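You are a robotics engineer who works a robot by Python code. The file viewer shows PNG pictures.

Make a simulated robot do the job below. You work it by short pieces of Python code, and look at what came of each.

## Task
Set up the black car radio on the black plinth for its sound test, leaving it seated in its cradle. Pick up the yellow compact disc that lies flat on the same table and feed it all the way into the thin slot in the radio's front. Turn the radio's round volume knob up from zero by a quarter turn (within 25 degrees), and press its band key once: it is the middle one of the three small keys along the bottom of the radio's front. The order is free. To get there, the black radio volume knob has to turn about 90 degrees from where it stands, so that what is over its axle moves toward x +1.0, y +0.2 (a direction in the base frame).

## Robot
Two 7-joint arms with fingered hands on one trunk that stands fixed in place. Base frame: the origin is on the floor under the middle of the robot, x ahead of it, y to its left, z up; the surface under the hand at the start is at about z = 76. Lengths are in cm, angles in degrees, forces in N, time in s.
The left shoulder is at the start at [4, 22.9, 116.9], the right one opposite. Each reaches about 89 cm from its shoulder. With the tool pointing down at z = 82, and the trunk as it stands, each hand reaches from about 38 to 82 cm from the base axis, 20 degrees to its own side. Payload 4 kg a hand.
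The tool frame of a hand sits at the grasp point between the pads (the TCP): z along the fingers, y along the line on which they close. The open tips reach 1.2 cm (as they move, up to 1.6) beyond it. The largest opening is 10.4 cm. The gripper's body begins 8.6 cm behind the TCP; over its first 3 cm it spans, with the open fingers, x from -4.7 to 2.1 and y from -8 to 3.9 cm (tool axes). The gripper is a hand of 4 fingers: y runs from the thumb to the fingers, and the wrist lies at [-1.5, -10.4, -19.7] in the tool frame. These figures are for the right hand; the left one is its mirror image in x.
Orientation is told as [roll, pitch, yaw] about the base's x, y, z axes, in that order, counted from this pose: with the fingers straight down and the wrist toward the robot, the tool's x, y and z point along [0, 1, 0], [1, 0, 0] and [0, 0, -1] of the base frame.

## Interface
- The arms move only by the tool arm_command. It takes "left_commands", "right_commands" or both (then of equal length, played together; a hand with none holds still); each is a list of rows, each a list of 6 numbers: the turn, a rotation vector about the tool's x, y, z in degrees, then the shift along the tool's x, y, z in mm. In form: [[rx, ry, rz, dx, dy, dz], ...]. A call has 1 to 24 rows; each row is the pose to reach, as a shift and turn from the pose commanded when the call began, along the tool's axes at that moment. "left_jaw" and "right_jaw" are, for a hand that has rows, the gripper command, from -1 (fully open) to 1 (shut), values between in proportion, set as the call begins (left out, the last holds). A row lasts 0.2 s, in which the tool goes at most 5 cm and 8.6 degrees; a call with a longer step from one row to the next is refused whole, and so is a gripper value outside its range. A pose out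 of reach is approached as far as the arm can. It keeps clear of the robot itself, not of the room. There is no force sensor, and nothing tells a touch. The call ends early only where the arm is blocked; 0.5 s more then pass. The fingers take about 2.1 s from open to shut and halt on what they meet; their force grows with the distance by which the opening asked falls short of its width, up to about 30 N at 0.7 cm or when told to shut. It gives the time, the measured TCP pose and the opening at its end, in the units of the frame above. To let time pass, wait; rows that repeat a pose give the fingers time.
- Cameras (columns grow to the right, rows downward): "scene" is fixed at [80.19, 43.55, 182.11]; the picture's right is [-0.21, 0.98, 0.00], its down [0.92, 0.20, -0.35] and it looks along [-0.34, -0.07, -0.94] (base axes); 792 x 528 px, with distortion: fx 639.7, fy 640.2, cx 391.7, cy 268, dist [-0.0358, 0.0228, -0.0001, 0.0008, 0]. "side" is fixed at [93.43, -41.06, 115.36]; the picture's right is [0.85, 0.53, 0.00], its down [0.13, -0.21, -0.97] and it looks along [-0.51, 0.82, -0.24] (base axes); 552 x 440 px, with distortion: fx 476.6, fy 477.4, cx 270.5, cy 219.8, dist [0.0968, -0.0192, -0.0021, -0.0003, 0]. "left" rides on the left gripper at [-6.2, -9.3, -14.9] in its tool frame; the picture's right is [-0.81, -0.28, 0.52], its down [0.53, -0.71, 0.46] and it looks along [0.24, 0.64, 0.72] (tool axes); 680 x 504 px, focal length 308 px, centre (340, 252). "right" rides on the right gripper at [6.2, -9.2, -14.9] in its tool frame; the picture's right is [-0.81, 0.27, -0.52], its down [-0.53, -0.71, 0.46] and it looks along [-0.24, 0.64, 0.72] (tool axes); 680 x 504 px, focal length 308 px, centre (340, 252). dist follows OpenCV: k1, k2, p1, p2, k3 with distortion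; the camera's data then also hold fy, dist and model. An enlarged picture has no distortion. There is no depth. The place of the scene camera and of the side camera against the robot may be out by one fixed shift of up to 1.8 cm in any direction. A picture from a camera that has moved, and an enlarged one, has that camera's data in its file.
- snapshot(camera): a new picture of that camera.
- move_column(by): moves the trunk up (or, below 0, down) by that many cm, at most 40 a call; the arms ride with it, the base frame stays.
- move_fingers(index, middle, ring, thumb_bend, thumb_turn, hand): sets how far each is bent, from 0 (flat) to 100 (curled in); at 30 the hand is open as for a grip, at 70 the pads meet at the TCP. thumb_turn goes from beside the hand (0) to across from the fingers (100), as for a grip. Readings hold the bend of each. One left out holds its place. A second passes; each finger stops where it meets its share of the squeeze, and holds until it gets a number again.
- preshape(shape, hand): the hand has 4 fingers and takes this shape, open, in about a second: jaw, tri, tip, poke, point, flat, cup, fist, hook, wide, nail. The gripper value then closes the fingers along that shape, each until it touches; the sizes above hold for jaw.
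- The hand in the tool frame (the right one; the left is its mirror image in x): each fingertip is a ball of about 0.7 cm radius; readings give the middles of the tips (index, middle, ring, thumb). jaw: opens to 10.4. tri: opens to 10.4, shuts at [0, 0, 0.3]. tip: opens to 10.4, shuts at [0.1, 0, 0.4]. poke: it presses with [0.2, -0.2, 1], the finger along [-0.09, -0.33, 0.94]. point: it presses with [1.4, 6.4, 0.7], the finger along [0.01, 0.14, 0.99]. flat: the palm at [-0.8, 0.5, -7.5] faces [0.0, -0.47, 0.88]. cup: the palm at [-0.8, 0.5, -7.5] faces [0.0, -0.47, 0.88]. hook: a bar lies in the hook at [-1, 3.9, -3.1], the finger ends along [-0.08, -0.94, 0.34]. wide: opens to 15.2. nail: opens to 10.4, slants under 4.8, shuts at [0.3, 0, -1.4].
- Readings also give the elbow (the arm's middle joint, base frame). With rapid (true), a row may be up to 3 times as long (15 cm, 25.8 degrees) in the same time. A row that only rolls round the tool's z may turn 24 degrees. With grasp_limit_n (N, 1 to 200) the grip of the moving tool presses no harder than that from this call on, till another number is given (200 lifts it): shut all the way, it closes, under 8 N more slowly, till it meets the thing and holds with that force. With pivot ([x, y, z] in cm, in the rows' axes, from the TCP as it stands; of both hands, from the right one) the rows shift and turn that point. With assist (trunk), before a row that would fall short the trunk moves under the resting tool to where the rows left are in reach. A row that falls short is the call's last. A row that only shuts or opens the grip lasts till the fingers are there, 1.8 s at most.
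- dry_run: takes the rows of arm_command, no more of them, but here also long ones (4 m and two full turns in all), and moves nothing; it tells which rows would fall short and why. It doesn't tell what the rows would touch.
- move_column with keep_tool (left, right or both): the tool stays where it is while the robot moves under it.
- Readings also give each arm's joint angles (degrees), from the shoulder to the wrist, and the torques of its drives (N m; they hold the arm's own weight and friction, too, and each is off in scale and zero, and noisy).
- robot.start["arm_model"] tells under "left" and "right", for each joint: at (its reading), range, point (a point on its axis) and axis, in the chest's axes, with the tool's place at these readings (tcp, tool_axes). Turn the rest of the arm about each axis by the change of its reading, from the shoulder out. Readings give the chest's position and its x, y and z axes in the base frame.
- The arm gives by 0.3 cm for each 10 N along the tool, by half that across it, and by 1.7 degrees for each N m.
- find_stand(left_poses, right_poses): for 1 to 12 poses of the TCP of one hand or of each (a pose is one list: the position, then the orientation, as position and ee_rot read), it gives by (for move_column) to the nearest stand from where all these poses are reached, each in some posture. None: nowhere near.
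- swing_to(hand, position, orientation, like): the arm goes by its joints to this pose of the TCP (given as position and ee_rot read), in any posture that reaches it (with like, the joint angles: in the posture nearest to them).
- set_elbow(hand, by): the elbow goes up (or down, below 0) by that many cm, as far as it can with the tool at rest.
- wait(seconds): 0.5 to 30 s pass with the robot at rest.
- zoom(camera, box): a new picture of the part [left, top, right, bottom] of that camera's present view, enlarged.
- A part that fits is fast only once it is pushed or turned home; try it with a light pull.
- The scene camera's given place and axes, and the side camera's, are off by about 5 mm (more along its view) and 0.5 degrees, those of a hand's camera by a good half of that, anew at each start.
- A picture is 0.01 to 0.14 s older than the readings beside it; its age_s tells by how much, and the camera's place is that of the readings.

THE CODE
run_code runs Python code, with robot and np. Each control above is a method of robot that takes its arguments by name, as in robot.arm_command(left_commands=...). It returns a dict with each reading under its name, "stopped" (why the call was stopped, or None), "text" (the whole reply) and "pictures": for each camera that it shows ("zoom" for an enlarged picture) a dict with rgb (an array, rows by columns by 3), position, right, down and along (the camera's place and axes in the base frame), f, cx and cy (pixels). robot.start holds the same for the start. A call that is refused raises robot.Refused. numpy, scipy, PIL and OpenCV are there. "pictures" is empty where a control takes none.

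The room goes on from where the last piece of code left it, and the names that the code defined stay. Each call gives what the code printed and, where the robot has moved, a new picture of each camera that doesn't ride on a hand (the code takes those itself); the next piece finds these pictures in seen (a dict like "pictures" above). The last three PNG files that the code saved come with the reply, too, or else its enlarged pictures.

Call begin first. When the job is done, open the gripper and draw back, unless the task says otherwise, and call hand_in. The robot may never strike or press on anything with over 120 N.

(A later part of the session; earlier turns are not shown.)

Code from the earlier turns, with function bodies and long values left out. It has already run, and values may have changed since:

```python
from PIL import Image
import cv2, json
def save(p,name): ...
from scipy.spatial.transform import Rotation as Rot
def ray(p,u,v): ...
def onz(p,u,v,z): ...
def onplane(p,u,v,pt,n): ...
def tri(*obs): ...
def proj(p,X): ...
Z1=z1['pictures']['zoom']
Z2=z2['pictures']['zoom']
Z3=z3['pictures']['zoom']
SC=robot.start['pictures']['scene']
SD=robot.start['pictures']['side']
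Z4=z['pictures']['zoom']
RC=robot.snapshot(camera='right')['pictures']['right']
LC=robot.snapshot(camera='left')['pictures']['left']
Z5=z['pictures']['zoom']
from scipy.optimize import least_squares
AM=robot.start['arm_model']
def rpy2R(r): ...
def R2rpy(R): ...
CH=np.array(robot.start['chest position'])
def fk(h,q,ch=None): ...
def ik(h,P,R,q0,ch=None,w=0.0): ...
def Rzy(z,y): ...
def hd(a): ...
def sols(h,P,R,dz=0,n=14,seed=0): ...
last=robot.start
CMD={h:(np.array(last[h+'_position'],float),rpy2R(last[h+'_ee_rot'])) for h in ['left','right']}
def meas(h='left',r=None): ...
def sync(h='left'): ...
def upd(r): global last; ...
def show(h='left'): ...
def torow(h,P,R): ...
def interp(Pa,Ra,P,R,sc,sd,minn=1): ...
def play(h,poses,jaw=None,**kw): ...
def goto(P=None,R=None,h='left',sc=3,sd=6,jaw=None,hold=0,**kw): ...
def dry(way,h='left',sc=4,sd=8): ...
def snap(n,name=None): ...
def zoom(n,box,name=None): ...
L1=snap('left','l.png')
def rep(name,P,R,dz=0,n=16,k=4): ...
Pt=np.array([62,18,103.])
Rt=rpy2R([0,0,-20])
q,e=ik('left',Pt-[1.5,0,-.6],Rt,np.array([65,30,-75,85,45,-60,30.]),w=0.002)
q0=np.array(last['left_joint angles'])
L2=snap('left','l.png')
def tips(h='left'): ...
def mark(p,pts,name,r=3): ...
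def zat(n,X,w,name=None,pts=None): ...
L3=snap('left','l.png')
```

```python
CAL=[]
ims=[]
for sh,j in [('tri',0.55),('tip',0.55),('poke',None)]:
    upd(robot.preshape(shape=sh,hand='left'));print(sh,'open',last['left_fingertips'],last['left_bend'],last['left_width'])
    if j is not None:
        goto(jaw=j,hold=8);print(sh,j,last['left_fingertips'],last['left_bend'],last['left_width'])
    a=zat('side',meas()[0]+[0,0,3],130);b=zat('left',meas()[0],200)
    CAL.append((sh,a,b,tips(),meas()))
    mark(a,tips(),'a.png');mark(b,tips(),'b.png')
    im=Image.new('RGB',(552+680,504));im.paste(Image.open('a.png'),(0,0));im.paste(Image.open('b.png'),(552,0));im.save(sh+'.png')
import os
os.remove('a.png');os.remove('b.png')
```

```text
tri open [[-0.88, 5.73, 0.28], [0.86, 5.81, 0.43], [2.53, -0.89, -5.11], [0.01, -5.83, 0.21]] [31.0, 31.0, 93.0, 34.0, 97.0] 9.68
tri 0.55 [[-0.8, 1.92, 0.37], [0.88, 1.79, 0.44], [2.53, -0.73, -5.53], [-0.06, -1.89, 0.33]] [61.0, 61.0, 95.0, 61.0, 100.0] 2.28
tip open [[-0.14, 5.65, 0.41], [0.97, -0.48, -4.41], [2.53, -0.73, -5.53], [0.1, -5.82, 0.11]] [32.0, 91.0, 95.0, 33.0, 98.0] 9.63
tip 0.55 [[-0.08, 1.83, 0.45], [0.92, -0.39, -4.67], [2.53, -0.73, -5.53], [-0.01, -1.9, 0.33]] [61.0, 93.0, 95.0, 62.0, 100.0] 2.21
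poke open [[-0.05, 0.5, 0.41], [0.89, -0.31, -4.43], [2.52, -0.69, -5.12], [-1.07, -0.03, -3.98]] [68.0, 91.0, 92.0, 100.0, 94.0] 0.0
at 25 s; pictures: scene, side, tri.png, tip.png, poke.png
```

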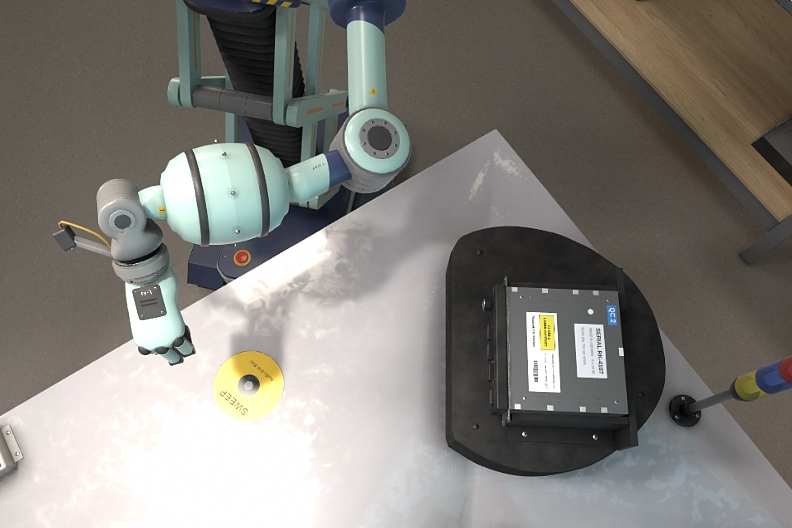

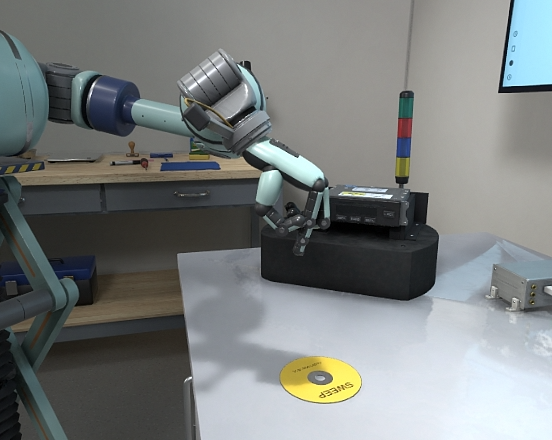

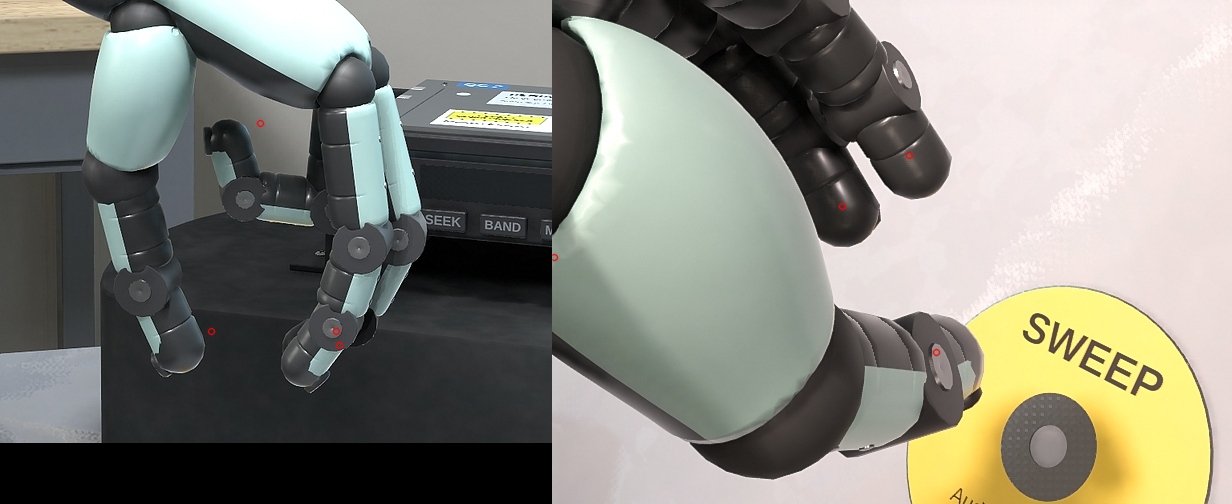

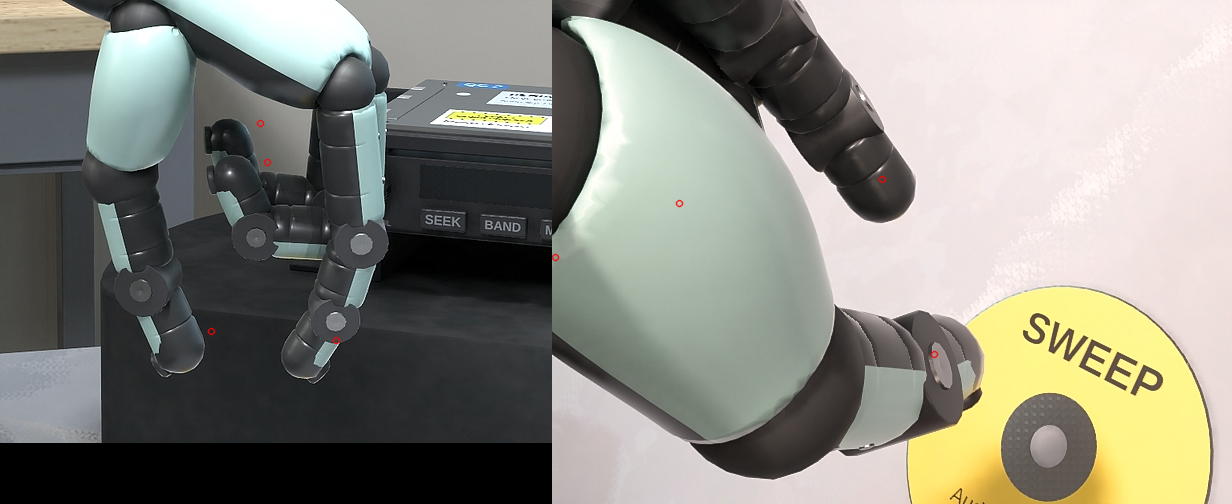

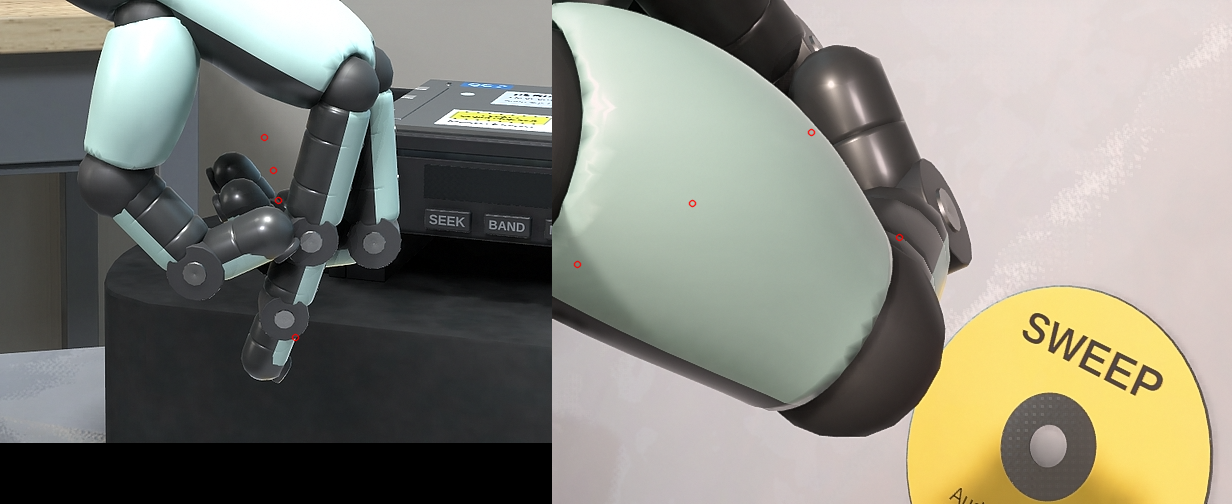

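```python
upd(robot.preshape(shape='tri',hand='left'))
AZ=101.8
def Rk(roll,az=AZ,pitch=0):
    # roll 0: fingers at the right of the axis, 90: fingers below ; pitch>0 looks down
    z=hd(az)*np.cos(np.radians(pitch))-np.array([0,0,1])*np.sin(np.radians(pitch))
    r=hd(az-90);d=np.cross(z,r)
    return Rzy(z,r*np.cos(np.radians(roll))+d*np.sin(np.radians(roll)))
print(Rk(0),Rk(90))
way=[([62,24,99],Rk(20,90,45)),([57,37,96],Rk(45,95,5))]
t=dry(way)
if 'every row' in t:
    for P,R in way: goto(P,R,sc=3,sd=7);show()
    S1=snap('left','l.png')
```

```text
[[ 0.    0.98 -0.2 ]
 [-0.    0.2   0.98]
 [ 1.    0.    0.  ]] [[ 0.98  0.   -0.2 ]
 [ 0.2   0.    0.98]
 [ 0.   -1.    0.  ]]
every row is in reach
left fingertips at the last pose, as now bent (base frame): [[60.5, 37.2, 91.3], [61.6, 37.5, 92.6], [58.7, 31.8, 98.7], [52.8, 37.2, 100.1]]
t=28.7 stop=None P=[61.91 24.13 98.88] dP=[-0.09  0.13 -0.12] dR=[0.2  0.06 0.09] w=10.38
  q=[86.4, 35.0, -85.2, 97.6, 42.1, -98.3, 23.7] elb=[34.05, 40.39, 115.64] chest=[1.52, -0.07, 117.23]
  tq=[20.94, -0.66, 9.36, -0.27, -0.38, -0.11, 0.31] bend=[30.0, 30.0, 95.0, 33.0, 97.0]
t=30.6 stop=None P=[56.92 37.08 95.88] dP=[-0.08  0.08 -0.12] dR=[-0.18 -0.18  0.05] w=10.38
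  q=[88.9, 38.7, -105.1, 97.3, 37.1, -110.0, -2.7] elb=[32.81, 41.98, 115.63] chest=[1.52, -0.04, 116.89]
  tq=[20.86, -0.17, 8.54, -0.19, -0.43, -0.58, 0.16] bend=[30.0, 30.0, 95.0, 33.0, 97.0]
at 31 s; pictures: scene, side, l.png
```

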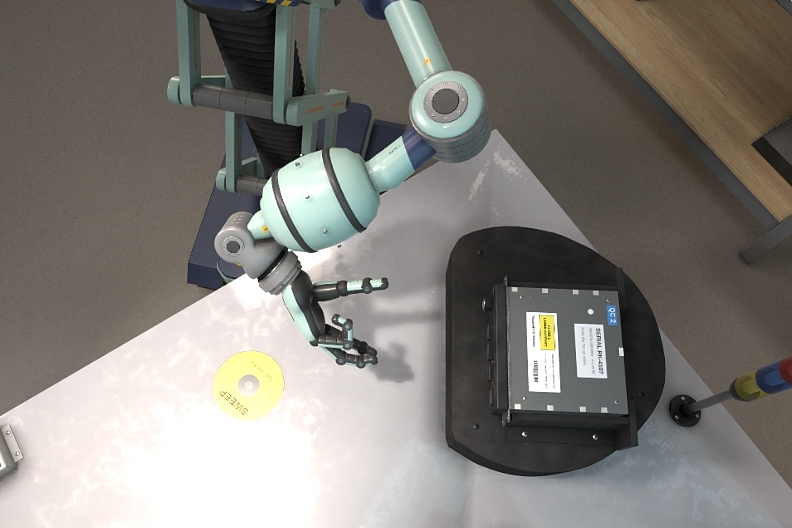

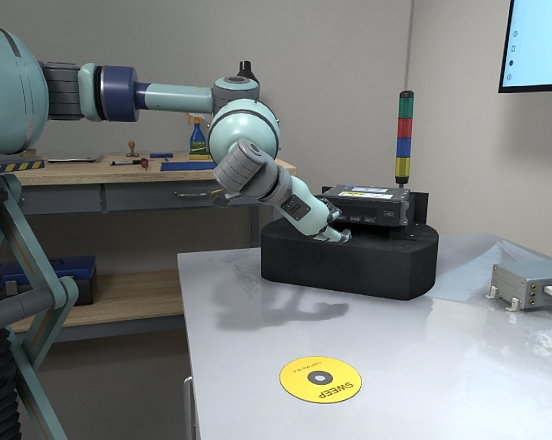

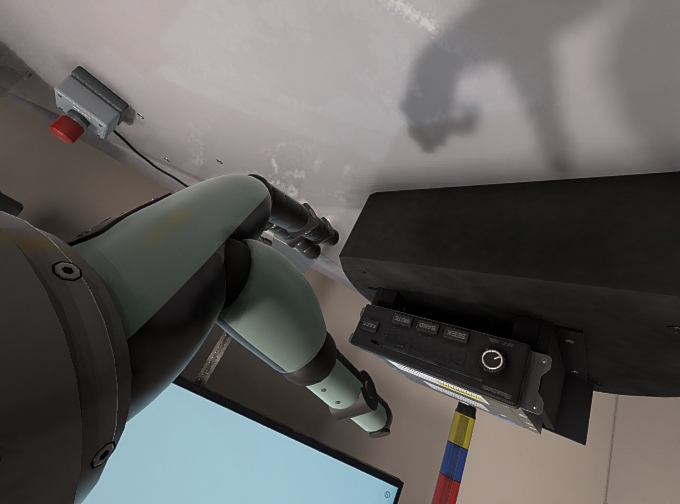

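```python
VIEWS=[]
RCEN=np.array([56.5,52.8,92.5])
def zpts(n,pts,pad=12,name=None):
    p=snap(n);uv=proj(p,pts);H,W=p['rgb'].shape[:2]
    lo=np.maximum(uv.min(0)-pad,0);hi=np.minimum(uv.max(0)+pad,[W,H])
    c=(lo+hi)/2;w=min(W,max(hi[0]-lo[0],(hi[1]-lo[1])*W/H));h=w*H/W
    c=np.clip(c,[w/2,h/2],[W-w/2,H-h/2])
    z=zoom(n,[c[0]-w/2,c[1]-h/2,c[0]+w/2,c[1]+h/2],name)
    z['tool']=meas('left' if n!='right' else 'right');z['cam']=n
    return z
RB=np.array([RCEN+a*hd(AZ-90)+[0,0,b] for a in(-10.5,10.5) for b in(-3,3)])
VIEWS.append(zpts('left',RB,name='v0.png'))
def swivel(P,R,dz=0,q0=None):
    rg=np.array(AM['left']['range']);q=np.array(q0 if q0 is not None else last['left_joint angles'],float)
    P=np.array(P)-[1.5,0,-.6];out=[]
    for j3 in range(-140,41,20):
        def f(x):
            p,T,_=fk('left',x,CH+[0,0,dz]);return np.r_[p-P,Rot.from_matrix(T@R.T).as_rotvec()*20,(x[2]-j3)*.2]
        s=least_squares(f,q,max_nfev=40);q=s.x
        print('   ',q.round(),'elbow',fk('left',q,CH+[0,0,dz])[2][3].round(),'err',round(np.linalg.norm(s.fun),1))
print('now');swivel(*meas())
print('knob90');swivel([50,51,92.3],Rk(90))
print('ins');swivel([58,42,94],Rk(90,82))
```

```text
now
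    [ 111.   26. -140.   97.   61.  -91.   14.] elbow [ 34.  36. 126.] err 0.0
    [  99.   35. -120.   97.   47. -104.    5.] elbow [ 33.  41. 120.] err 0.0
    [  85.   39. -100.   97.   34. -112.   -6.] elbow [ 32.  42. 114.] err 0.0
    [  70.   39.  -80.   97.   19. -117.  -18.] elbow [ 31.  42. 108.] err 0.0
    [  56.   35.  -60.   97.    2. -120.  -32.] elbow [ 29.  41. 102.] err 0.0
    [  44.   26.  -40.   97.  -19. -117.  -49.] elbow [28. 36. 96.] err 0.0
    [  35.   11.  -20.   97.  -41. -108.  -67.] elbow [26. 29. 91.] err 0.0
    [ 31.  -9.  -0.  97. -61. -91. -81.] elbow [24. 18. 89.] err 0.0
    [ 35. -28.  20.  97. -77. -71. -88.] elbow [24.  8. 93.] err 0.0
    [ 44. -41.  40.  97. -90. -55. -90.] elbow [25.  2. 99.] err 0.0
knob90
    [ 105.   40. -140.   86.   74.  -95.  -34.] elbow [ 31.  44. 122.] err 0.0
    [  94.   47. -120.   86.   62. -105.  -38.] elbow [ 29.  46. 117.] err 0.0
    [  82.   50. -100.   86.   50. -113.  -44.] elbow [ 28.  47. 113.] err 0.0
    [  68.   50.  -80.   86.   38. -120.  -51.] elbow [ 27.  47. 108.] err 0.0
    [  56.   47.  -60.   86.   23. -125.  -61.] elbow [ 26.  46. 104.] err 0.0
    [  45.   40.  -40.   86.    3. -127.  -75.] elbow [25. 44. 99.] err 0.0
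    [  37.   29.  -20.   86.  -22. -125.  -92.] elbow [24. 39. 94.] err 0.0
    [  34.   13.    0.   85.  -48. -115. -109.] elbow [25. 31. 91.] err 0.0
    [  37.   -4.   20.   85.  -69.  -99. -119.] elbow [27. 22. 91.] err 0.0
    [  45.  -17.   40.   85.  -87.  -82. -122.] elbow [29. 15. 95.] err 0.0
ins
    [ 107.   28. -140.   85.   72.  -89.  -40.] elbow [ 35.  37. 124.] err 0.0
    [  96.   36. -120.   85.   58. -101.  -46.] elbow [ 33.  41. 118.] err 0.0
    [  84.   39. -100.   85.   45. -110.  -53.] elbow [ 32.  43. 113.] err 0.0
    [  71.   39.  -80.   85.   30. -116.  -62.] elbow [ 31.  43. 108.] err 0.0
    [  58.   36.  -60.   85.   13. -121.  -75.] elbow [ 30.  41. 103.] err 0.0
    [  47.   28.  -40.   85.   -8. -121.  -90.] elbow [29. 37. 97.] err 0.0
    [  39.   15.  -20.   85.  -32. -116. -107.] elbow [27. 31. 93.] err 0.0
    [  36.   -1.   -0.   85.  -55. -103. -120.] elbow [27. 22. 91.] err 0.0
    [  39.  -17.   20.   85.  -74.  -87. -128.] elbow [27. 14. 93.] err 0.0
    [  47.  -30.   40.   85.  -89.  -71. -130.] elbow [28.  8. 98.] err 0.0
at 31 s; pictures: v0.png
```

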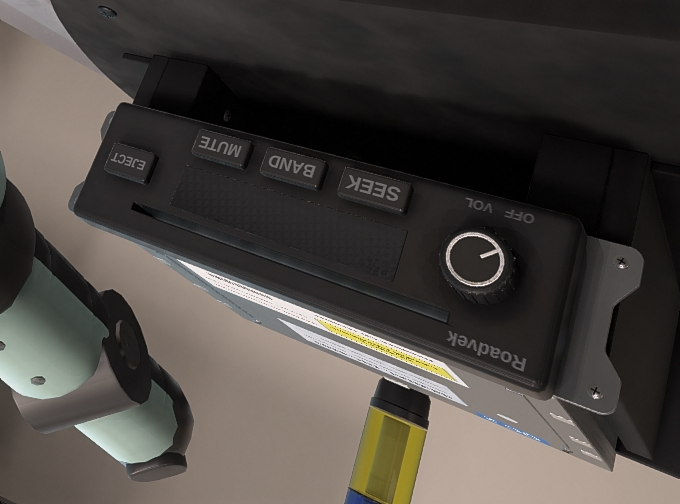

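```python
upd(robot.set_elbow(hand='left',by=8));show()
SV=[([58,38,101],Rk(85,90,10)),([62,40,97],Rk(80,95,0)),([52,39,99],Rk(10,100,5))]
t=dry(SV)
if 'every row' in t:
    for i,(P,R) in enumerate(SV):
        goto(P,R,sc=3,sd=7,hold=2);show()
        VIEWS.append(zpts('left',RB,name=f'v{i+1}.png'))
```

```text
t=32.0 stop=None P=[56.95 37.07 95.92] dP=[-0.05  0.07 -0.08] dR=[-0.03  0.12  0.21] w=10.38
  q=[107.3, 30.5, -131.9, 97.4, 55.3, -97.0, 9.9] elb=[33.69, 38.32, 123.88] chest=[1.61, 0.1, 116.58]
  tq=[20.16, -1.38, 7.15, -2.58, -0.44, -0.69, 0.14] bend=[30.0, 30.0, 95.0, 33.0, 97.0]
every row is in reach
left fingertips at the last pose, as now bent (base frame): [[57.5, 40.1, 97.1], [57.8, 40.4, 98.8], [52.6, 33.8, 102.0], [46.2, 38.3, 100.0]]
t=33.7 stop=None P=[ 57.93  38.07 100.94] dP=[-0.07  0.07 -0.06] dR=[-0.3   0.09 -0.06] w=10.38
  q=[108.9, 32.4, -122.9, 84.3, 76.6, -98.7, -39.8] elb=[33.21, 39.19, 125.34] chest=[1.67, 0.01, 116.99]
  tq=[21.77, -1.4, 7.47, -2.51, -0.29, -0.63, 0.24] bend=[30.0, 30.0, 95.0, 33.0, 97.0]
t=35.0 stop=None P=[62.02 40.14 96.77] dP=[ 0.02  0.14 -0.23] dR=[ 0.01  0.1  -0.1 ] w=10.37
  q=[99.7, 23.6, -127.1, 66.2, 69.6, -97.0, -37.7] elb=[36.05, 34.33, 120.59] chest=[1.64, 0.04, 117.02]
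  tq=[23.55, -0.92, 6.19, -2.93, -0.33, -0.55, 0.22] bend=[30.0, 30.0, 95.0, 33.0, 97.0]
t=37.9 stop=None P=[52.14 38.98 98.93] dP=[ 0.14 -0.02 -0.07] dR=[ 0.15  0.16 -0.15] w=10.37
  q=[106.8, 35.5, -133.9, 111.7, 37.9, -116.5, 44.5] elb=[32.76, 41.2, 123.33] chest=[1.57, -0.04, 116.72]
  tq=[18.4, -2.36, 7.28, -1.59, -0.31, -0.84, 0.25] bend=[30.0, 30.0, 95.0, 33.0, 97.0]
at 38 s; pictures: scene, side, v1.png, v2.png, v3.png
```

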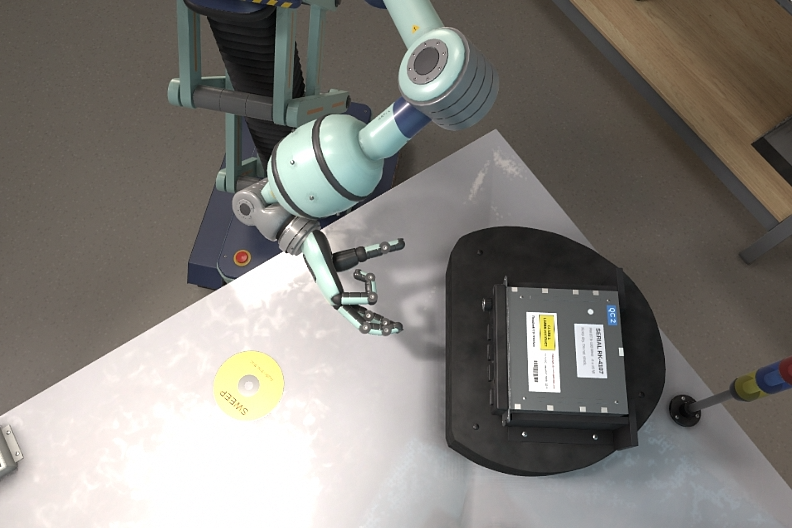

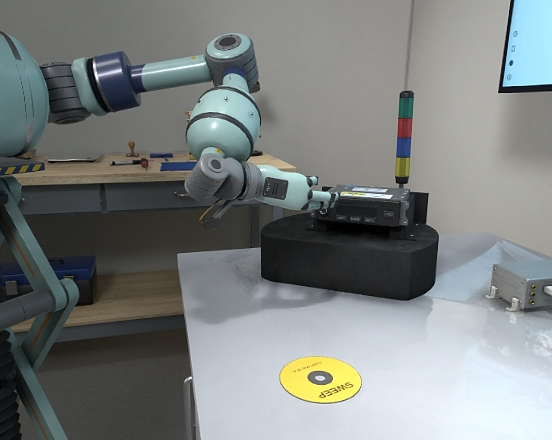

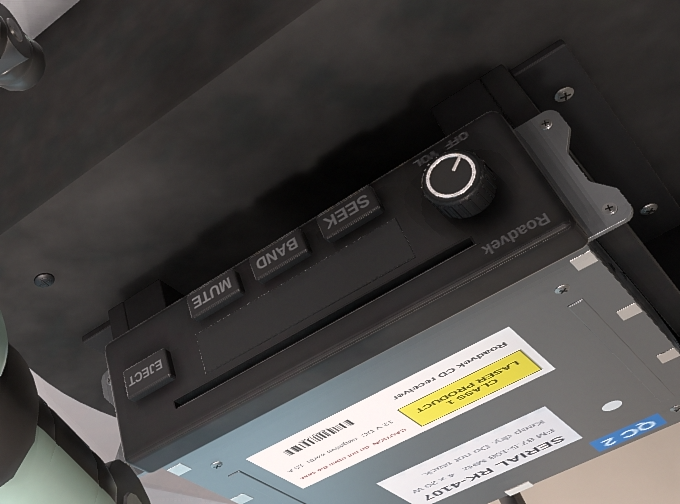

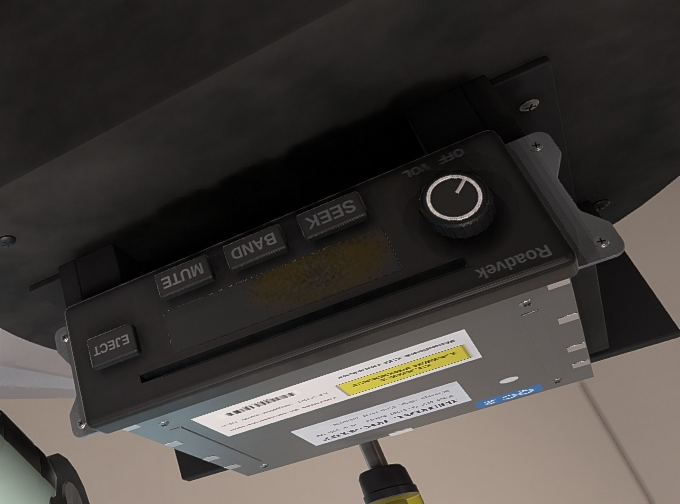

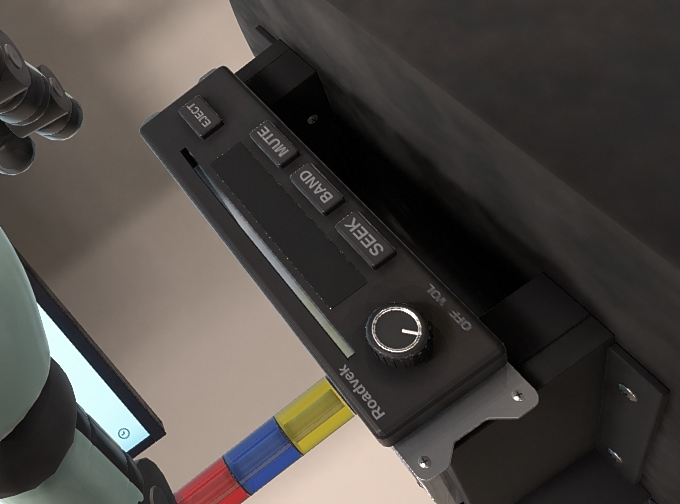

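```python
v0,v1,v2,v3=VIEWS[:4]
for p in [LC,L1,L2,L3]+[c[2] for c in CAL]:p['cam']='left'
for p in [Z1,Z4,Z5,SD]+[c[1] for c in CAL]:p['cam']='side'
for p in [Z2,Z3,SC]:p['cam']='scene'
RC['cam']='right'
OBS={
'K':[(v0,475,259),(v1,449,174),(v2,454,198),(v3,397,329.5),(Z5,100,194),(Z1,122,202)],
'SB':[(v0,622,263),(v1,547,124),(v2,537,146),(v3,519,397),(Z5,42,221),(Z1,84,219)],
'ST':[(v0,595,392),(v1,611,208),(v2,602,243),(v3,426,461),(Z5,44,124),(Z1,85,155)],
'band':[(v0,293,168),(v1,278,254),(v2,254,250),(v3,316,189),(Z5,279,245)],
'eject':[(v0,128,161),(v1,146,374),(v2,110,345),(v3,199,115),(Z5,462,218)],
'seek':[(v0,374,189),(v1,348,212),(v2,331,214),(v3,364,239),(Z5,201,238)],
'mute':[(v0,220,148),(v1,211,296),(v2,183,277),(v3,272,143),(Z5,359,252)],
'dot':[(v1,612,406),(v2,509,380),(Z5,228,71),(Z2,467,146)],
'tsl':[(v1,562,289),(v2,527,303),(Z2,303,111)],
'tsr':[(v1,217,465),(v2,165,424),(Z2,311,351)],
'pl':[(v0,107,11),(v1,43,280),(v2,7,242),(Z1,418,335),(Z2,195,419)],
'y1':[(v1,520,351),(v2,463,344),(Z2,344,153)],
'y2':[(v1,542,370),(v2,472,356),(Z2,383,154)],
'y3':[(v1,414,427),(v2,341,396),(Z2,387,237)],
'y4':[(v1,397,408),(v2,335,386),(Z2,348,236)],
'disc':[(LC,551,193),(L1,472,304.5),(L2,431,345),(L3,385,365),(Z3,390,262),(Z4,276,213),(CAL[0][2],496,446)],
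}
FIX=[(CAL[0][2],CAL[0][3][0],364,165),(CAL[0][2],CAL[0][3][1],296,215),(CAL[1][2],CAL[1][3][0],331,188),
     (CAL[1][1],CAL[1][3][0],303,358),(CAL[1][1],CAL[1][3][3],180,350),(CAL[2][1],CAL[2][3][0],263,358)]
DEL={c:np.zeros(6) for c in['left','side','scene','right']}
def cor(p,D=None,extra=None):
    d=(D or DEL)[p['cam']]
    if extra is not None:d=d+extra
    A=np.stack([p['right'],p['down'],p['along']],1).astype(float)
    q=dict(p);q['position']=np.array(p['position'])+A@d[:3]
    B=A@Rot.from_rotvec(np.radians(d[3:])).as_matrix()
    q['right'],q['down'],q['along']=B.T;return q
def bundle():
    global DEL,PT
    names=list(OBS);X0=np.array([tri(*OBS[n])[0] for n in names])
    hv=[]
    for o in [o for n in names for o in OBS[n]]+FIX:
        if o[0]['cam']=='left' and not any(o[0] is v for v in hv):hv.append(o[0])
    idx={id(v):i for i,v in enumerate(hv)}
    def un(x): return {'left':x[:6],'side':x[6:12],'scene':x[12:18],'right':np.zeros(6)},x[18:18+6*len(hv)].reshape(-1,6),x[18+6*len(hv):].reshape(-1,3)
    def f(x,vb=False):
        D,E,X=un(x);r=[];cache={}
        def C(p):
            if id(p) not in cache:cache[id(p)]=cor(p,D,E[idx[id(p)]] if id(p) in idx else None)
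            return cache[id(p)]
        for n,Xi in zip(names,X):
            e=[(proj(C(p),Xi)[0]-[u,v])/(1.2 if p['f']>700 else .7) for p,u,v in OBS[n]];r+=e
            if vb:print(n,Xi,np.linalg.norm(e,axis=1).round(1))
        for p,Xi,u,v in FIX:
            e=(proj(C(p),Xi)[0]-[u,v])/3;r.append(e)
            if vb:print('fix',p['cam'],e*3)
        r+=[D['left']/[.25,.25,.25,.3,.3,.3],D['side']/[1.2,1.2,1.2,.5,.5,.5],D['scene']/[1.2,1.2,1.2,.5,.5,.5],(E/[.05,.05,.05,.12,.12,.12]).ravel()]
        return np.concatenate(r)
    s=least_squares(f,np.r_[np.zeros(18+6*len(hv)),X0.ravel()],loss='soft_l1',f_scale=2,max_nfev=30)
    f(s.x,True);DEL,E,X=un(s.x);PT=dict(zip(names,X));print(DEL);print(E)
bundle()
for a,b in[('seek','mute'),('seek','eject'),('tsl','tsr'),('y1','y4')]:
    d=PT[b]-PT[a];print(a,b,d,np.degrees(np.arctan2(d[1],d[0])))
```

```text
K [50.14 51.54 92.47] [1.  1.  0.5 0.4 1.2 1.6]
SB [46.46 53.9  90.53] [0.3 0.1 0.3 0.9 1.1 1. ]
ST [46.48 53.89 94.49] [0.2 0.7 0.7 1.3 0.  1.1]
band [56.81 53.61 90.95] [0.4 0.9 1.8 0.6 0.9]
eject [63.59 54.63 92.59] [0.5 1.3 1.3 0.6 0.7]
seek [53.78 53.07 90.92] [0.1 0.6 1.  1.2 0.5]
mute [59.88 54.05 90.98] [0.3 1.4 0.6 0.1 0.9]
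dot [48.95 66.56 94.93] [0.4 0.7 0.9 0.8]
tsl [48.8  56.53 94.92] [0.3 0.4 0.7]
tsr [63.17 58.97 94.93] [0.1 0.1 0. ]
pl [67.16 53.93 86.6 ] [0.6 0.4 1.  0.7 0.2]
y1 [50.96 59.34 94.96] [1.  1.1 0.6]
y2 [50.57 61.63 94.85] [1.2 1.  0.5]
y3 [55.91 62.48 94.77] [0.8 1.  4.9]
y4 [55.98 60.21 94.89] [1.1 1.  0.4]
disc [66.91 16.9  76.33] [0.2 0.3 0.8 0.2 0.1 0.2 0.4]
fix left [-2.29 -1.36]
fix left [-0.83 -0.75]
fix left [ 1.26 -0.58]
fix side [1.92 1.03]
fix side [-1.23 -0.55]
fix side [ 0.35 -2.33]
{'left': array([-0.04, -0.17, -0.11, -0.04, -0.09,  0.03]), 'side': array([ 1.13, -0.84,  0.6 , -0.3 , -0.14,  0.1 ]), 'scene': array([ 0.09,  0.08, -0.62,  0.24,  0.35,  0.32]), 'right': array([0., 0., 0., 0., 0., 0.])}
[[-0.03  0.08  0.   -0.26 -0.03  0.12]
 [-0.02 -0.02  0.02  0.12 -0.08 -0.03]
 [ 0.04  0.03 -0.01 -0.08  0.06 -0.01]
 [ 0.03 -0.04 -0.01  0.11  0.1  -0.07]
 [-0.   -0.    0.    0.01 -0.03 -0.01]
 [ 0.    0.01 -0.   -0.03  0.    0.01]
 [-0.02  0.    0.01  0.   -0.09  0.03]
 [ 0.   -0.01  0.    0.02  0.   -0.  ]
 [-0.02 -0.02 -0.    0.01  0.01 -0.02]
 [ 0.02 -0.01  0.    0.02  0.04 -0.  ]]
seek mute [6.09 0.98 0.06] 9.121762101080066
seek eject [9.8  1.56 1.67] 9.022366145983504
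tsl tsr [14.37  2.43  0.01] 9.6064209191092
y1 y4 [ 5.02  0.88 -0.06] 9.901856761481268
at 38 s; pictures: none, as the robot has not moved
```

```python
AZ=99.3;A_=hd(AZ-90);N_=hd(AZ);U_=np.array([0,0,1.]);O_=np.array([*PT['band'][:2],0])
def W(a,n,z):return O_+a*A_+n*N_+z*U_
def RF(X):d=np.array(X)-O_;return np.stack([d@A_,d@N_,d[...,2]],-1)
for k in PT:print(k,RF(PT[k]))
def rect(p,n,a0=-10,a1=10,z0=89,z1=96,s=50,gam=.6,grid=True):
    a,z=np.meshgrid(np.arange(a0,a1,1/s),np.arange(z1,z0,-1/s))
    X=O_+a[...,None]*A_+n*N_+z[...,None]*U_
    uv=proj(cor(p),X.reshape(-1,3)).reshape(*a.shape,2).astype('float32')
    im=cv2.remap(np.asarray(p['rgb']).astype('uint8'),uv[...,0],uv[...,1],cv2.INTER_CUBIC)
    im=(255*(im/255.)**gam).astype('uint8')
    if grid:
        for x in range(int(np.ceil(a0)),int(a1)+1):
            cv2.line(im,(int((x-a0)*s),0),(int((x-a0)*s),8),(255,0,0),1);cv2.putText(im,str(x),(int((x-a0)*s)+2,20),0,.4,(255,0,0),1)
        for y in range(int(np.ceil(z0)),int(z1)+1):
            cv2.line(im,(0,int((z1-y)*s)),(10,int((z1-y)*s)),(255,0,0),1);cv2.putText(im,str(y),(12,int((z1-y)*s)+4),0,.4,(255,0,0),1)
    return im
Image.fromarray(np.vstack([rect(p,.4) for p in[v0,v3,v1,Z5]])).save('r.png')
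print('slot corners')
print(RF(tri((cor(v0),132,203),(cor(v1),174,402),(cor(v2),140,375),(cor(v3),187,148),(cor(Z5),447,178))[0]))
print(RF(tri((cor(v0),450,314),(cor(v1),470,238),(cor(v2),462,259),(cor(v3),356,352),(cor(Z5),125,151))[0]))
```

```text
K [-6.92 -0.97 92.47]
SB [-10.17   1.96  90.53]
ST [-10.16   1.95  94.49]
band [ 0.    0.   90.95]
eject [ 6.85 -0.1  92.59]
seek [-3.08 -0.05 90.92]
mute [ 3.09 -0.07 90.98]
dot [-5.67 14.05 94.93]
tsl [-7.44  4.18 94.92]
tsr [ 7.14  4.26 94.93]
pl [10.26 -1.36 86.6 ]
y1 [-4.86  6.59 94.96]
y2 [-4.87  8.92 94.85]
y3 [ 0.54  8.89 94.77]
y4 [ 0.24  6.65 94.89]
disc [  4.03 -37.87  76.33]
slot corners
[ 6.15  0.41 93.98]
[-6.27  0.42 93.98]
at 38 s; pictures: r.png
```

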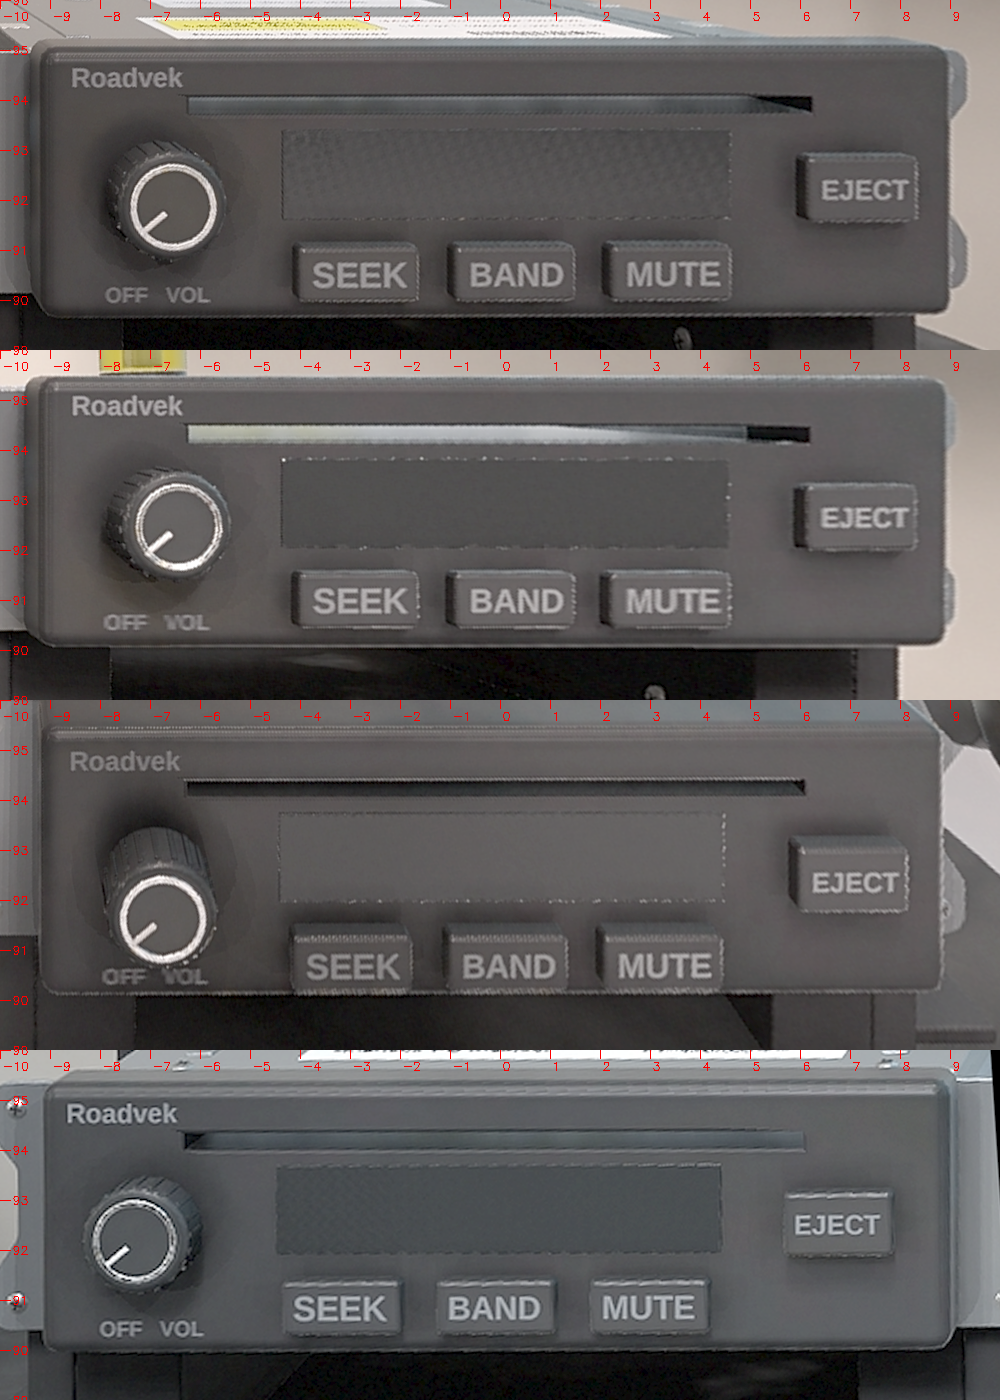

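```python
def Rk(roll,az=None,pitch=0):
    az=AZ if az is None else az
    z=hd(az)*np.cos(np.radians(pitch))-np.array([0,0,1])*np.sin(np.radians(pitch))
    r=hd(az-90);d=np.cross(z,r)
    return Rzy(z,r*np.cos(np.radians(roll))+d*np.sin(np.radians(roll)))
KP=W(-6.92,-0.95,92.47)
for r0 in[-10,0,15]:
    print('start roll',r0)
    dry([(KP-5*N_,Rk(r0)),(KP,Rk(r0)),(KP,Rk(r0+100)),(KP-5*N_,Rk(r0+100))],sc=5,sd=8.5)
for dz in[0,-10]:
  for r in[-5,90]:
    print(dz,r);swivel(KP,Rk(r),dz)
```

```text
start roll -10
left hand would fall short: row 3 (row 3: joint 3, 6 at its end (1 is at the shoulder); short by 2.2 cm and 5.0 degrees; another posture of the arm reaches the last pose; with assist the robot looks for a place from which the rows are in reach)
left fingertips at the last pose, as now bent (base frame): [[50.0, 46.8, 86.6], [51.8, 47.2, 86.6], [54.3, 41.6, 93.2], [50.9, 46.8, 98.4]]
start roll 0
every row is in reach
left fingertips at the last pose, as now bent (base frame): [[49.0, 46.6, 86.8], [50.7, 47.0, 86.5], [54.4, 41.6, 92.7], [51.9, 47.0, 98.3]]
start roll 15
every row is in reach
left fingertips at the last pose, as now bent (base frame): [[47.6, 46.4, 87.5], [49.2, 46.7, 86.7], [54.4, 41.6, 92.0], [53.4, 47.2, 97.8]]
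0 -5
    [  95.   49. -140.  106.   10. -115.   53.] elbow [ 28.  48. 117.] err 0.0
    [  81.   56. -120.  106.   -3. -115.   40.] elbow [ 25.  50. 112.] err 0.0
    [  66.   59. -100.  106.  -14. -114.   30.] elbow [ 22.  51. 108.] err 0.0
    [  51.   59.  -80.  106.  -23. -111.   22.] elbow [ 20.  51. 104.] err 0.0
    [  35.   56.  -60.  106.  -32. -107.   13.] elbow [ 18.  50. 100.] err 0.0
    [  22.   49.  -40.  106.  -42. -100.    3.] elbow [15. 48. 95.] err 0.0
    [ 11.  36. -20. 106. -54. -88.  -8.] elbow [12. 42. 89.] err 0.0
    [  7.  15.   0. 106. -68. -67. -19.] elbow [11. 32. 84.] err 0.0
    [ 11.  -8.  20. 106. -80. -43. -28.] elbow [14. 19. 84.] err 0.0
    [ 22. -26.  40. 106. -93. -21. -30.] elbow [18. 10. 88.] err 0.0
0 90
    [ 106.   42. -140.   87.   72.  -94.  -35.] elbow [ 31.  44. 122.] err 0.0
    [  95.   48. -120.   87.   60. -104.  -40.] elbow [ 29.  47. 117.] err 0.0
    [  82.   51. -100.   87.   49. -112.  -46.] elbow [ 27.  48. 113.] err 0.0
    [  68.   51.  -80.   87.   37. -118.  -53.] elbow [ 26.  48. 108.] err 0.0
    [  55.   48.  -60.   87.   22. -123.  -63.] elbow [ 25.  47. 104.] err 0.0
    [  44.   42.  -40.   87.    4. -126.  -76.] elbow [24. 44. 99.] err 0.0
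    [  36.   30.  -20.   87.  -20. -124.  -94.] elbow [24. 39. 94.] err 0.0
    [  33.   14.    0.   87.  -46. -114. -111.] elbow [25. 31. 90.] err 0.0
    [  36.   -4.   20.   87.  -68.  -98. -121.] elbow [26. 22. 91.] err 0.0
    [  44.  -18.   40.   87.  -85.  -81. -125.] elbow [29. 14. 94.] err 0.0
-10 -5
    [ 110.   55. -140.  116.   11. -115.   41.] elbow [ 25.  50. 112.] err 0.0
    [  95.   62. -120.  116.   -0. -116.   29.] elbow [ 23.  52. 107.] err 0.0
    [  79.   65. -100.  116.   -9. -116.   20.] elbow [ 21.  53. 103.] err 0.0
    [  62.   65.  -80.  116.  -17. -114.   12.] elbow [20. 53. 99.] err 0.0
    [  46.   62.  -60.  116.  -25. -111.    3.] elbow [18. 52. 95.] err 0.0
    [  31.   55.  -40.  116.  -34. -106.   -7.] elbow [17. 50. 90.] err 0.0
    [ 20.  42. -20. 116. -45. -95. -20.] elbow [16. 45. 83.] err 0.0
    [ 15.  18.  -0. 116. -58. -74. -36.] elbow [15. 34. 76.] err 0.0
    [ 20.  -9.  20. 116. -67. -48. -51.] elbow [18. 19. 76.] err 0.0
    [ 31. -28.  40. 116. -68. -25. -66.] elbow [22.  8. 81.] err 0.0
-10 90
    [ 119.   44. -140.   92.   75. -101.  -42.] elbow [ 28.  46. 117.] err 0.0
    [ 107.   51. -120.   92.   64. -112.  -46.] elbow [ 27.  48. 112.] err 0.0
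    [  93.   54. -100.   92.   53. -120.  -51.] elbow [ 27.  49. 108.] err 0.0
    [  79.   54.  -80.   92.   41. -126.  -59.] elbow [ 26.  49. 103.] err 0.0
    [  66.   51.  -60.   92.   26. -132.  -69.] elbow [26. 48. 98.] err 0.0
    [  54.   44.  -40.   92.    5. -135.  -84.] elbow [26. 46. 93.] err 0.0
    [  45.   32.  -20.   92.  -23. -132. -105.] elbow [27. 40. 88.] err 0.0
    [  42.   15.    0.   92.  -51. -121. -123.] elbow [28. 32. 84.] err 0.0
    [  45.   -4.   20.   92.  -74. -103. -134.] elbow [30. 22. 84.] err 0.0
    [  54.  -19.   40.   92.  -91.  -84. -136.] elbow [32. 14. 89.] err 0.0
at 38 s; pictures: scene, side
```

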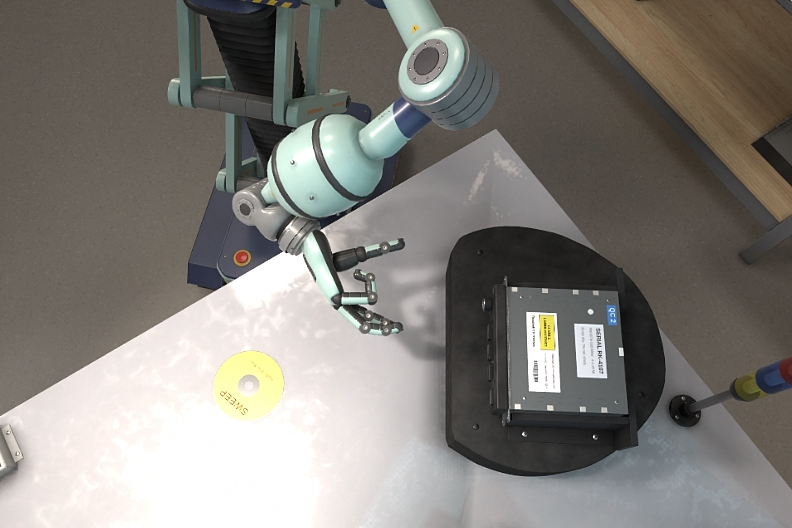

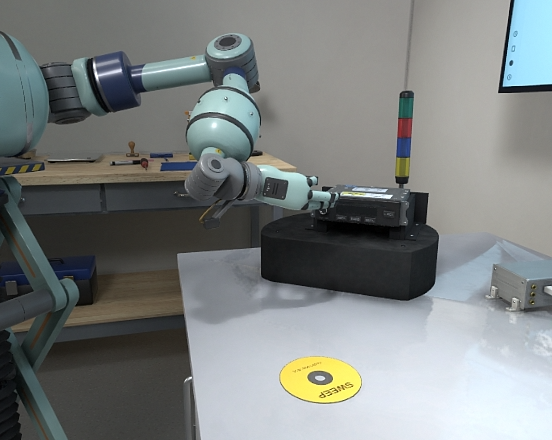

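```python
print('plinth front',RF(onz(cor(Z2),123,300,86.4)),RF(onz(cor(Z2),123,100,86.4)))
R1=Rk(12)
def kpose(roll,n,a=-6.92,z=92.47):
    R=Rk(roll);return W(a,n,z)+0.11*R[:,1],R
goto(*kpose(12,-6),sc=2,jaw=0.38,hold=4);show()
goto(*kpose(12,-3.2),sc=1,hold=2);show();print(last['left_fingertips']);print(RF(tips()))
def kview(name='k.png'):
    z=zpts('left',[W(-6.92+a,n,92.47+b) for a in(-3,3) for b in(-3,3) for n in(-2,0)],name=None)
    ring=[W(-6.92+.85*np.cos(t),-.97,92.47+.85*np.sin(t)) for t in np.linspace(0,6.28,13)]
    mark(cor(z),np.vstack([tips(),ring]),name,2);return z
k0=kview()
def szoom(n,X,w,name):
    p=snap(n);p['cam']=n;u,v=proj(cor(p),X)[0];H,Wd=p['rgb'].shape[:2];h=w*H/Wd
    u=np.clip(u,w/2,Wd-w/2);v=np.clip(v,h/2,H-h/2)
    z=zoom(n,[u-w/2,v-h/2,u+w/2,v+h/2]);z['cam']=n;z['tool']=meas()
    if name:mark(cor(z),tips(),name,2)
    return z
szoom('scene',KP,110,'a.png');szoom('side',KP,80,'b.png')
```

```text
plinth front [ 3.04 -5.93 86.4 ] [-10.42  -6.14  86.4 ]
t=40.2 stop=None P=[51.05 46.45 92.49] dP=[-0.01 -0.14  0.04] dR=[-0.05  0.3   0.  ] w=3.13
  q=[97.5, 44.0, -136.8, 107.5, 23.2, -111.8, 40.6] elb=[30.21, 45.26, 117.65] chest=[1.58, -0.07, 116.69]
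  tq=[18.22, -1.03, 6.44, -0.78, -0.35, -0.83, 0.24] bend=[57.0, 58.0, 95.0, 58.0, 100.0]
t=41.3 stop=None P=[50.48 49.48 92.5 ] dP=[-0.13  0.13  0.05] dR=[-0.05  0.3   0.  ] w=3.16
  q=[96.1, 49.9, -134.4, 108.0, 17.7, -110.1, 36.7] elb=[27.96, 47.78, 116.82] chest=[1.53, 0.12, 116.47]
  tq=[16.77, -1.84, 7.12, -0.78, -0.44, -0.76, 0.26] bend=[57.0, 58.0, 95.0, 58.0, 100.0]
[[-0.86, 2.25, 0.37], [0.91, 2.29, 0.43], [2.52, -0.74, -5.51], [0.15, -2.41, 0.26]]
[[-4.9  -2.69 91.18]
 [-4.49 -2.63 92.9 ]
 [-7.11 -8.57 95.12]
 [-9.24 -2.8  93.16]]
at 41 s; pictures: scene, side, k.png, a.png, b.png
```

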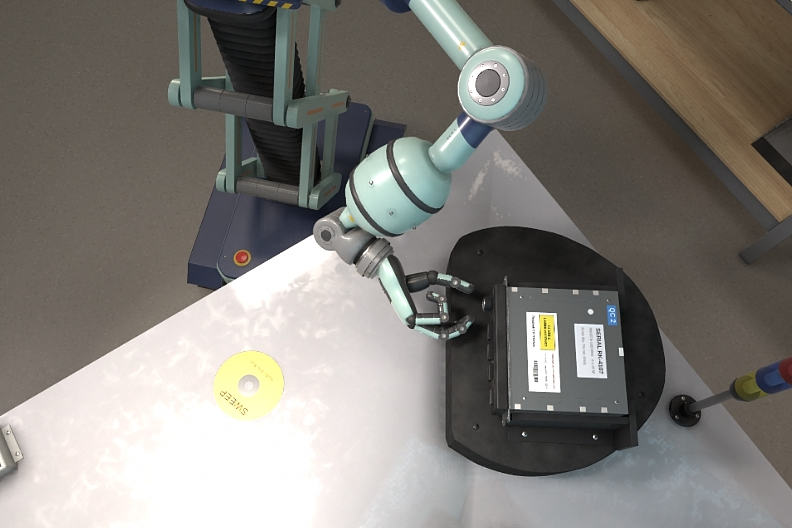

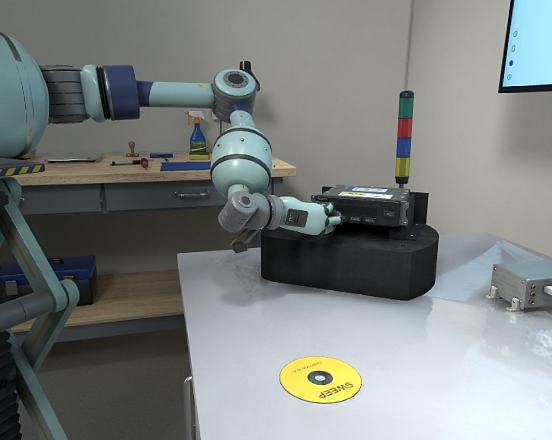

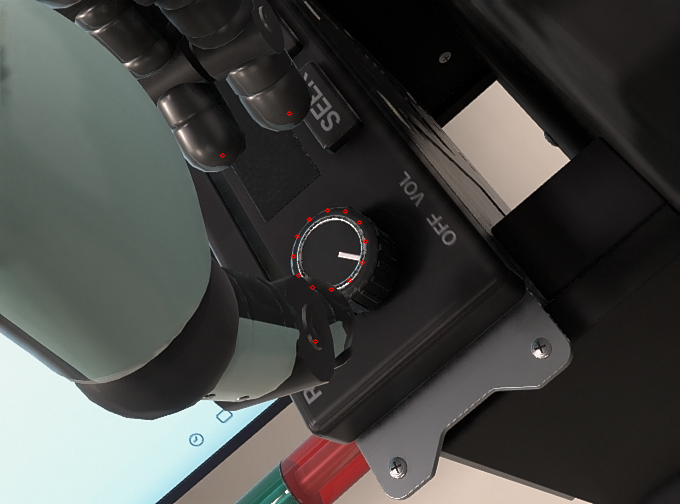

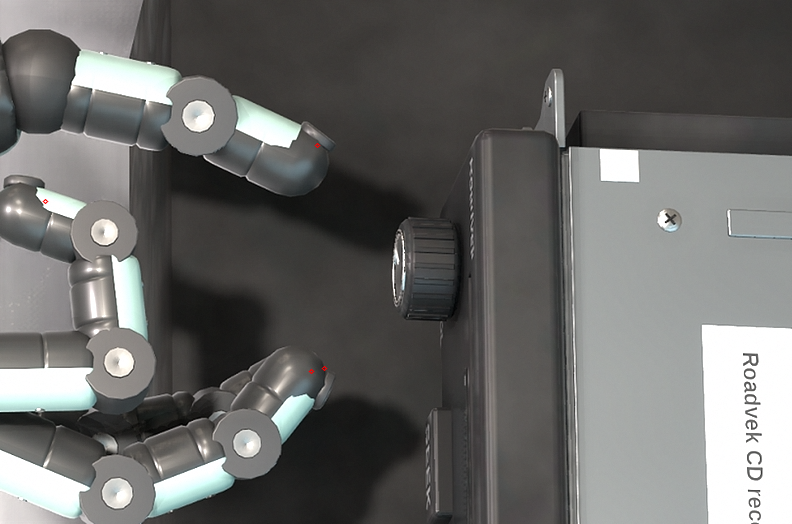

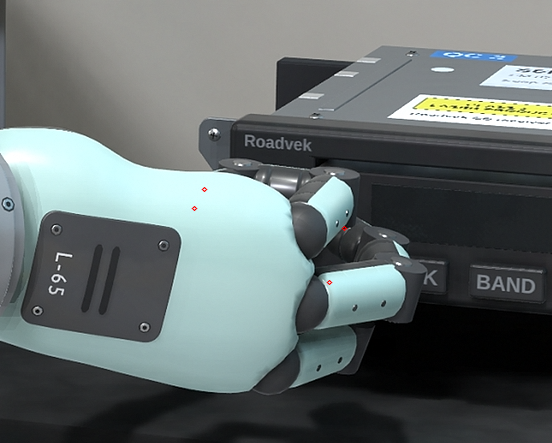

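```python
r=robot.snapshot(camera='left');print(r.keys());print(r['text'][:1500])
print({k:v for k,v in r['pictures']['left'].items() if k!='rgb'})
print({k:v for k,v in k0.items() if k!='rgb'})
for i in range(3):
    upd(robot.wait(seconds=0.5));print(last['left_position'],last['left_ee_rot'],last['left_fingertips'],last['left_joint angles'],last['left_joint torques'])
    p=snap('left');P,R=meas();print('   cam in tool',R.T@(p['position']-P),R.T@p['along'],R.T@p['right'])
print(CMD['left'][0])
```

```text
dict_keys(['stopped', 'text', 'taken', 'pictures'])
taken
{'position': array([42.76, 33.06, 88.33]), 'right': array([-0.52,  0.44, -0.73]), 'down': array([-0.65,  0.35,  0.67]), 'along': array([0.55, 0.83, 0.1 ]), 'f': 308.1, 'cx': 340.0, 'cy': 252.0, 'age_s': 0.098}
{'position': array([42.76, 33.06, 88.33]), 'right': array([-0.52,  0.44, -0.73]), 'down': array([-0.65,  0.35,  0.67]), 'along': array([0.55, 0.83, 0.1 ]), 'f': 952.2, 'cx': 265.8, 'cy': 24.8, 'age_s': 0.098, 'tool': (array([50.48, 49.48, 92.5 ]), array([[ 0.21,  0.96, -0.16],
       [ 0.03,  0.16,  0.99],
       [ 0.98, -0.21, -0.  ]])), 'cam': 'left'}
[50.6, 49.35, 92.47] [90.0, 12.3, 9.3] [[-0.86, 2.25, 0.37], [0.91, 2.29, 0.43], [2.52, -0.74, -5.51], [0.15, -2.41, 0.26]] [96.1, 49.8, -134.4, 108.1, 17.7, -110.1, 36.7] [16.5, -1.74, 6.99, -0.32, -0.37, -0.81, 0.29]
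   cam in tool [ -6.22  -9.36 -14.9 ] [0.24 0.64 0.72] [-0.81 -0.27  0.52]
[50.59, 49.31, 92.46] [90.0, 12.3, 9.3] [[-0.86, 2.25, 0.37], [0.91, 2.29, 0.43], [2.52, -0.74, -5.51], [0.15, -2.41, 0.26]] [96.1, 49.8, -134.3, 108.1, 17.7, -110.2, 36.7] [16.98, -1.49, 7.3, -0.88, -0.44, -0.77, 0.26]
   cam in tool [ -6.2   -9.35 -14.9 ] [0.24 0.64 0.72] [-0.81 -0.27  0.52]
[50.59, 49.31, 92.47] [90.0, 12.3, 9.3] [[-0.86, 2.25, 0.37], [0.91, 2.29, 0.43], [2.52, -0.74, -5.51], [0.15, -2.41, 0.26]] [96.1, 49.8, -134.3, 108.1, 17.7, -110.2, 36.7] [16.87, -1.35, 7.14, -0.41, -0.43, -0.8, 0.21]
   cam in tool [ -6.21  -9.35 -14.91] [0.24 0.64 0.72] [-0.81 -0.27  0.52]
[50.61 49.35 92.45]
at 43 s; pictures: scene, side
```

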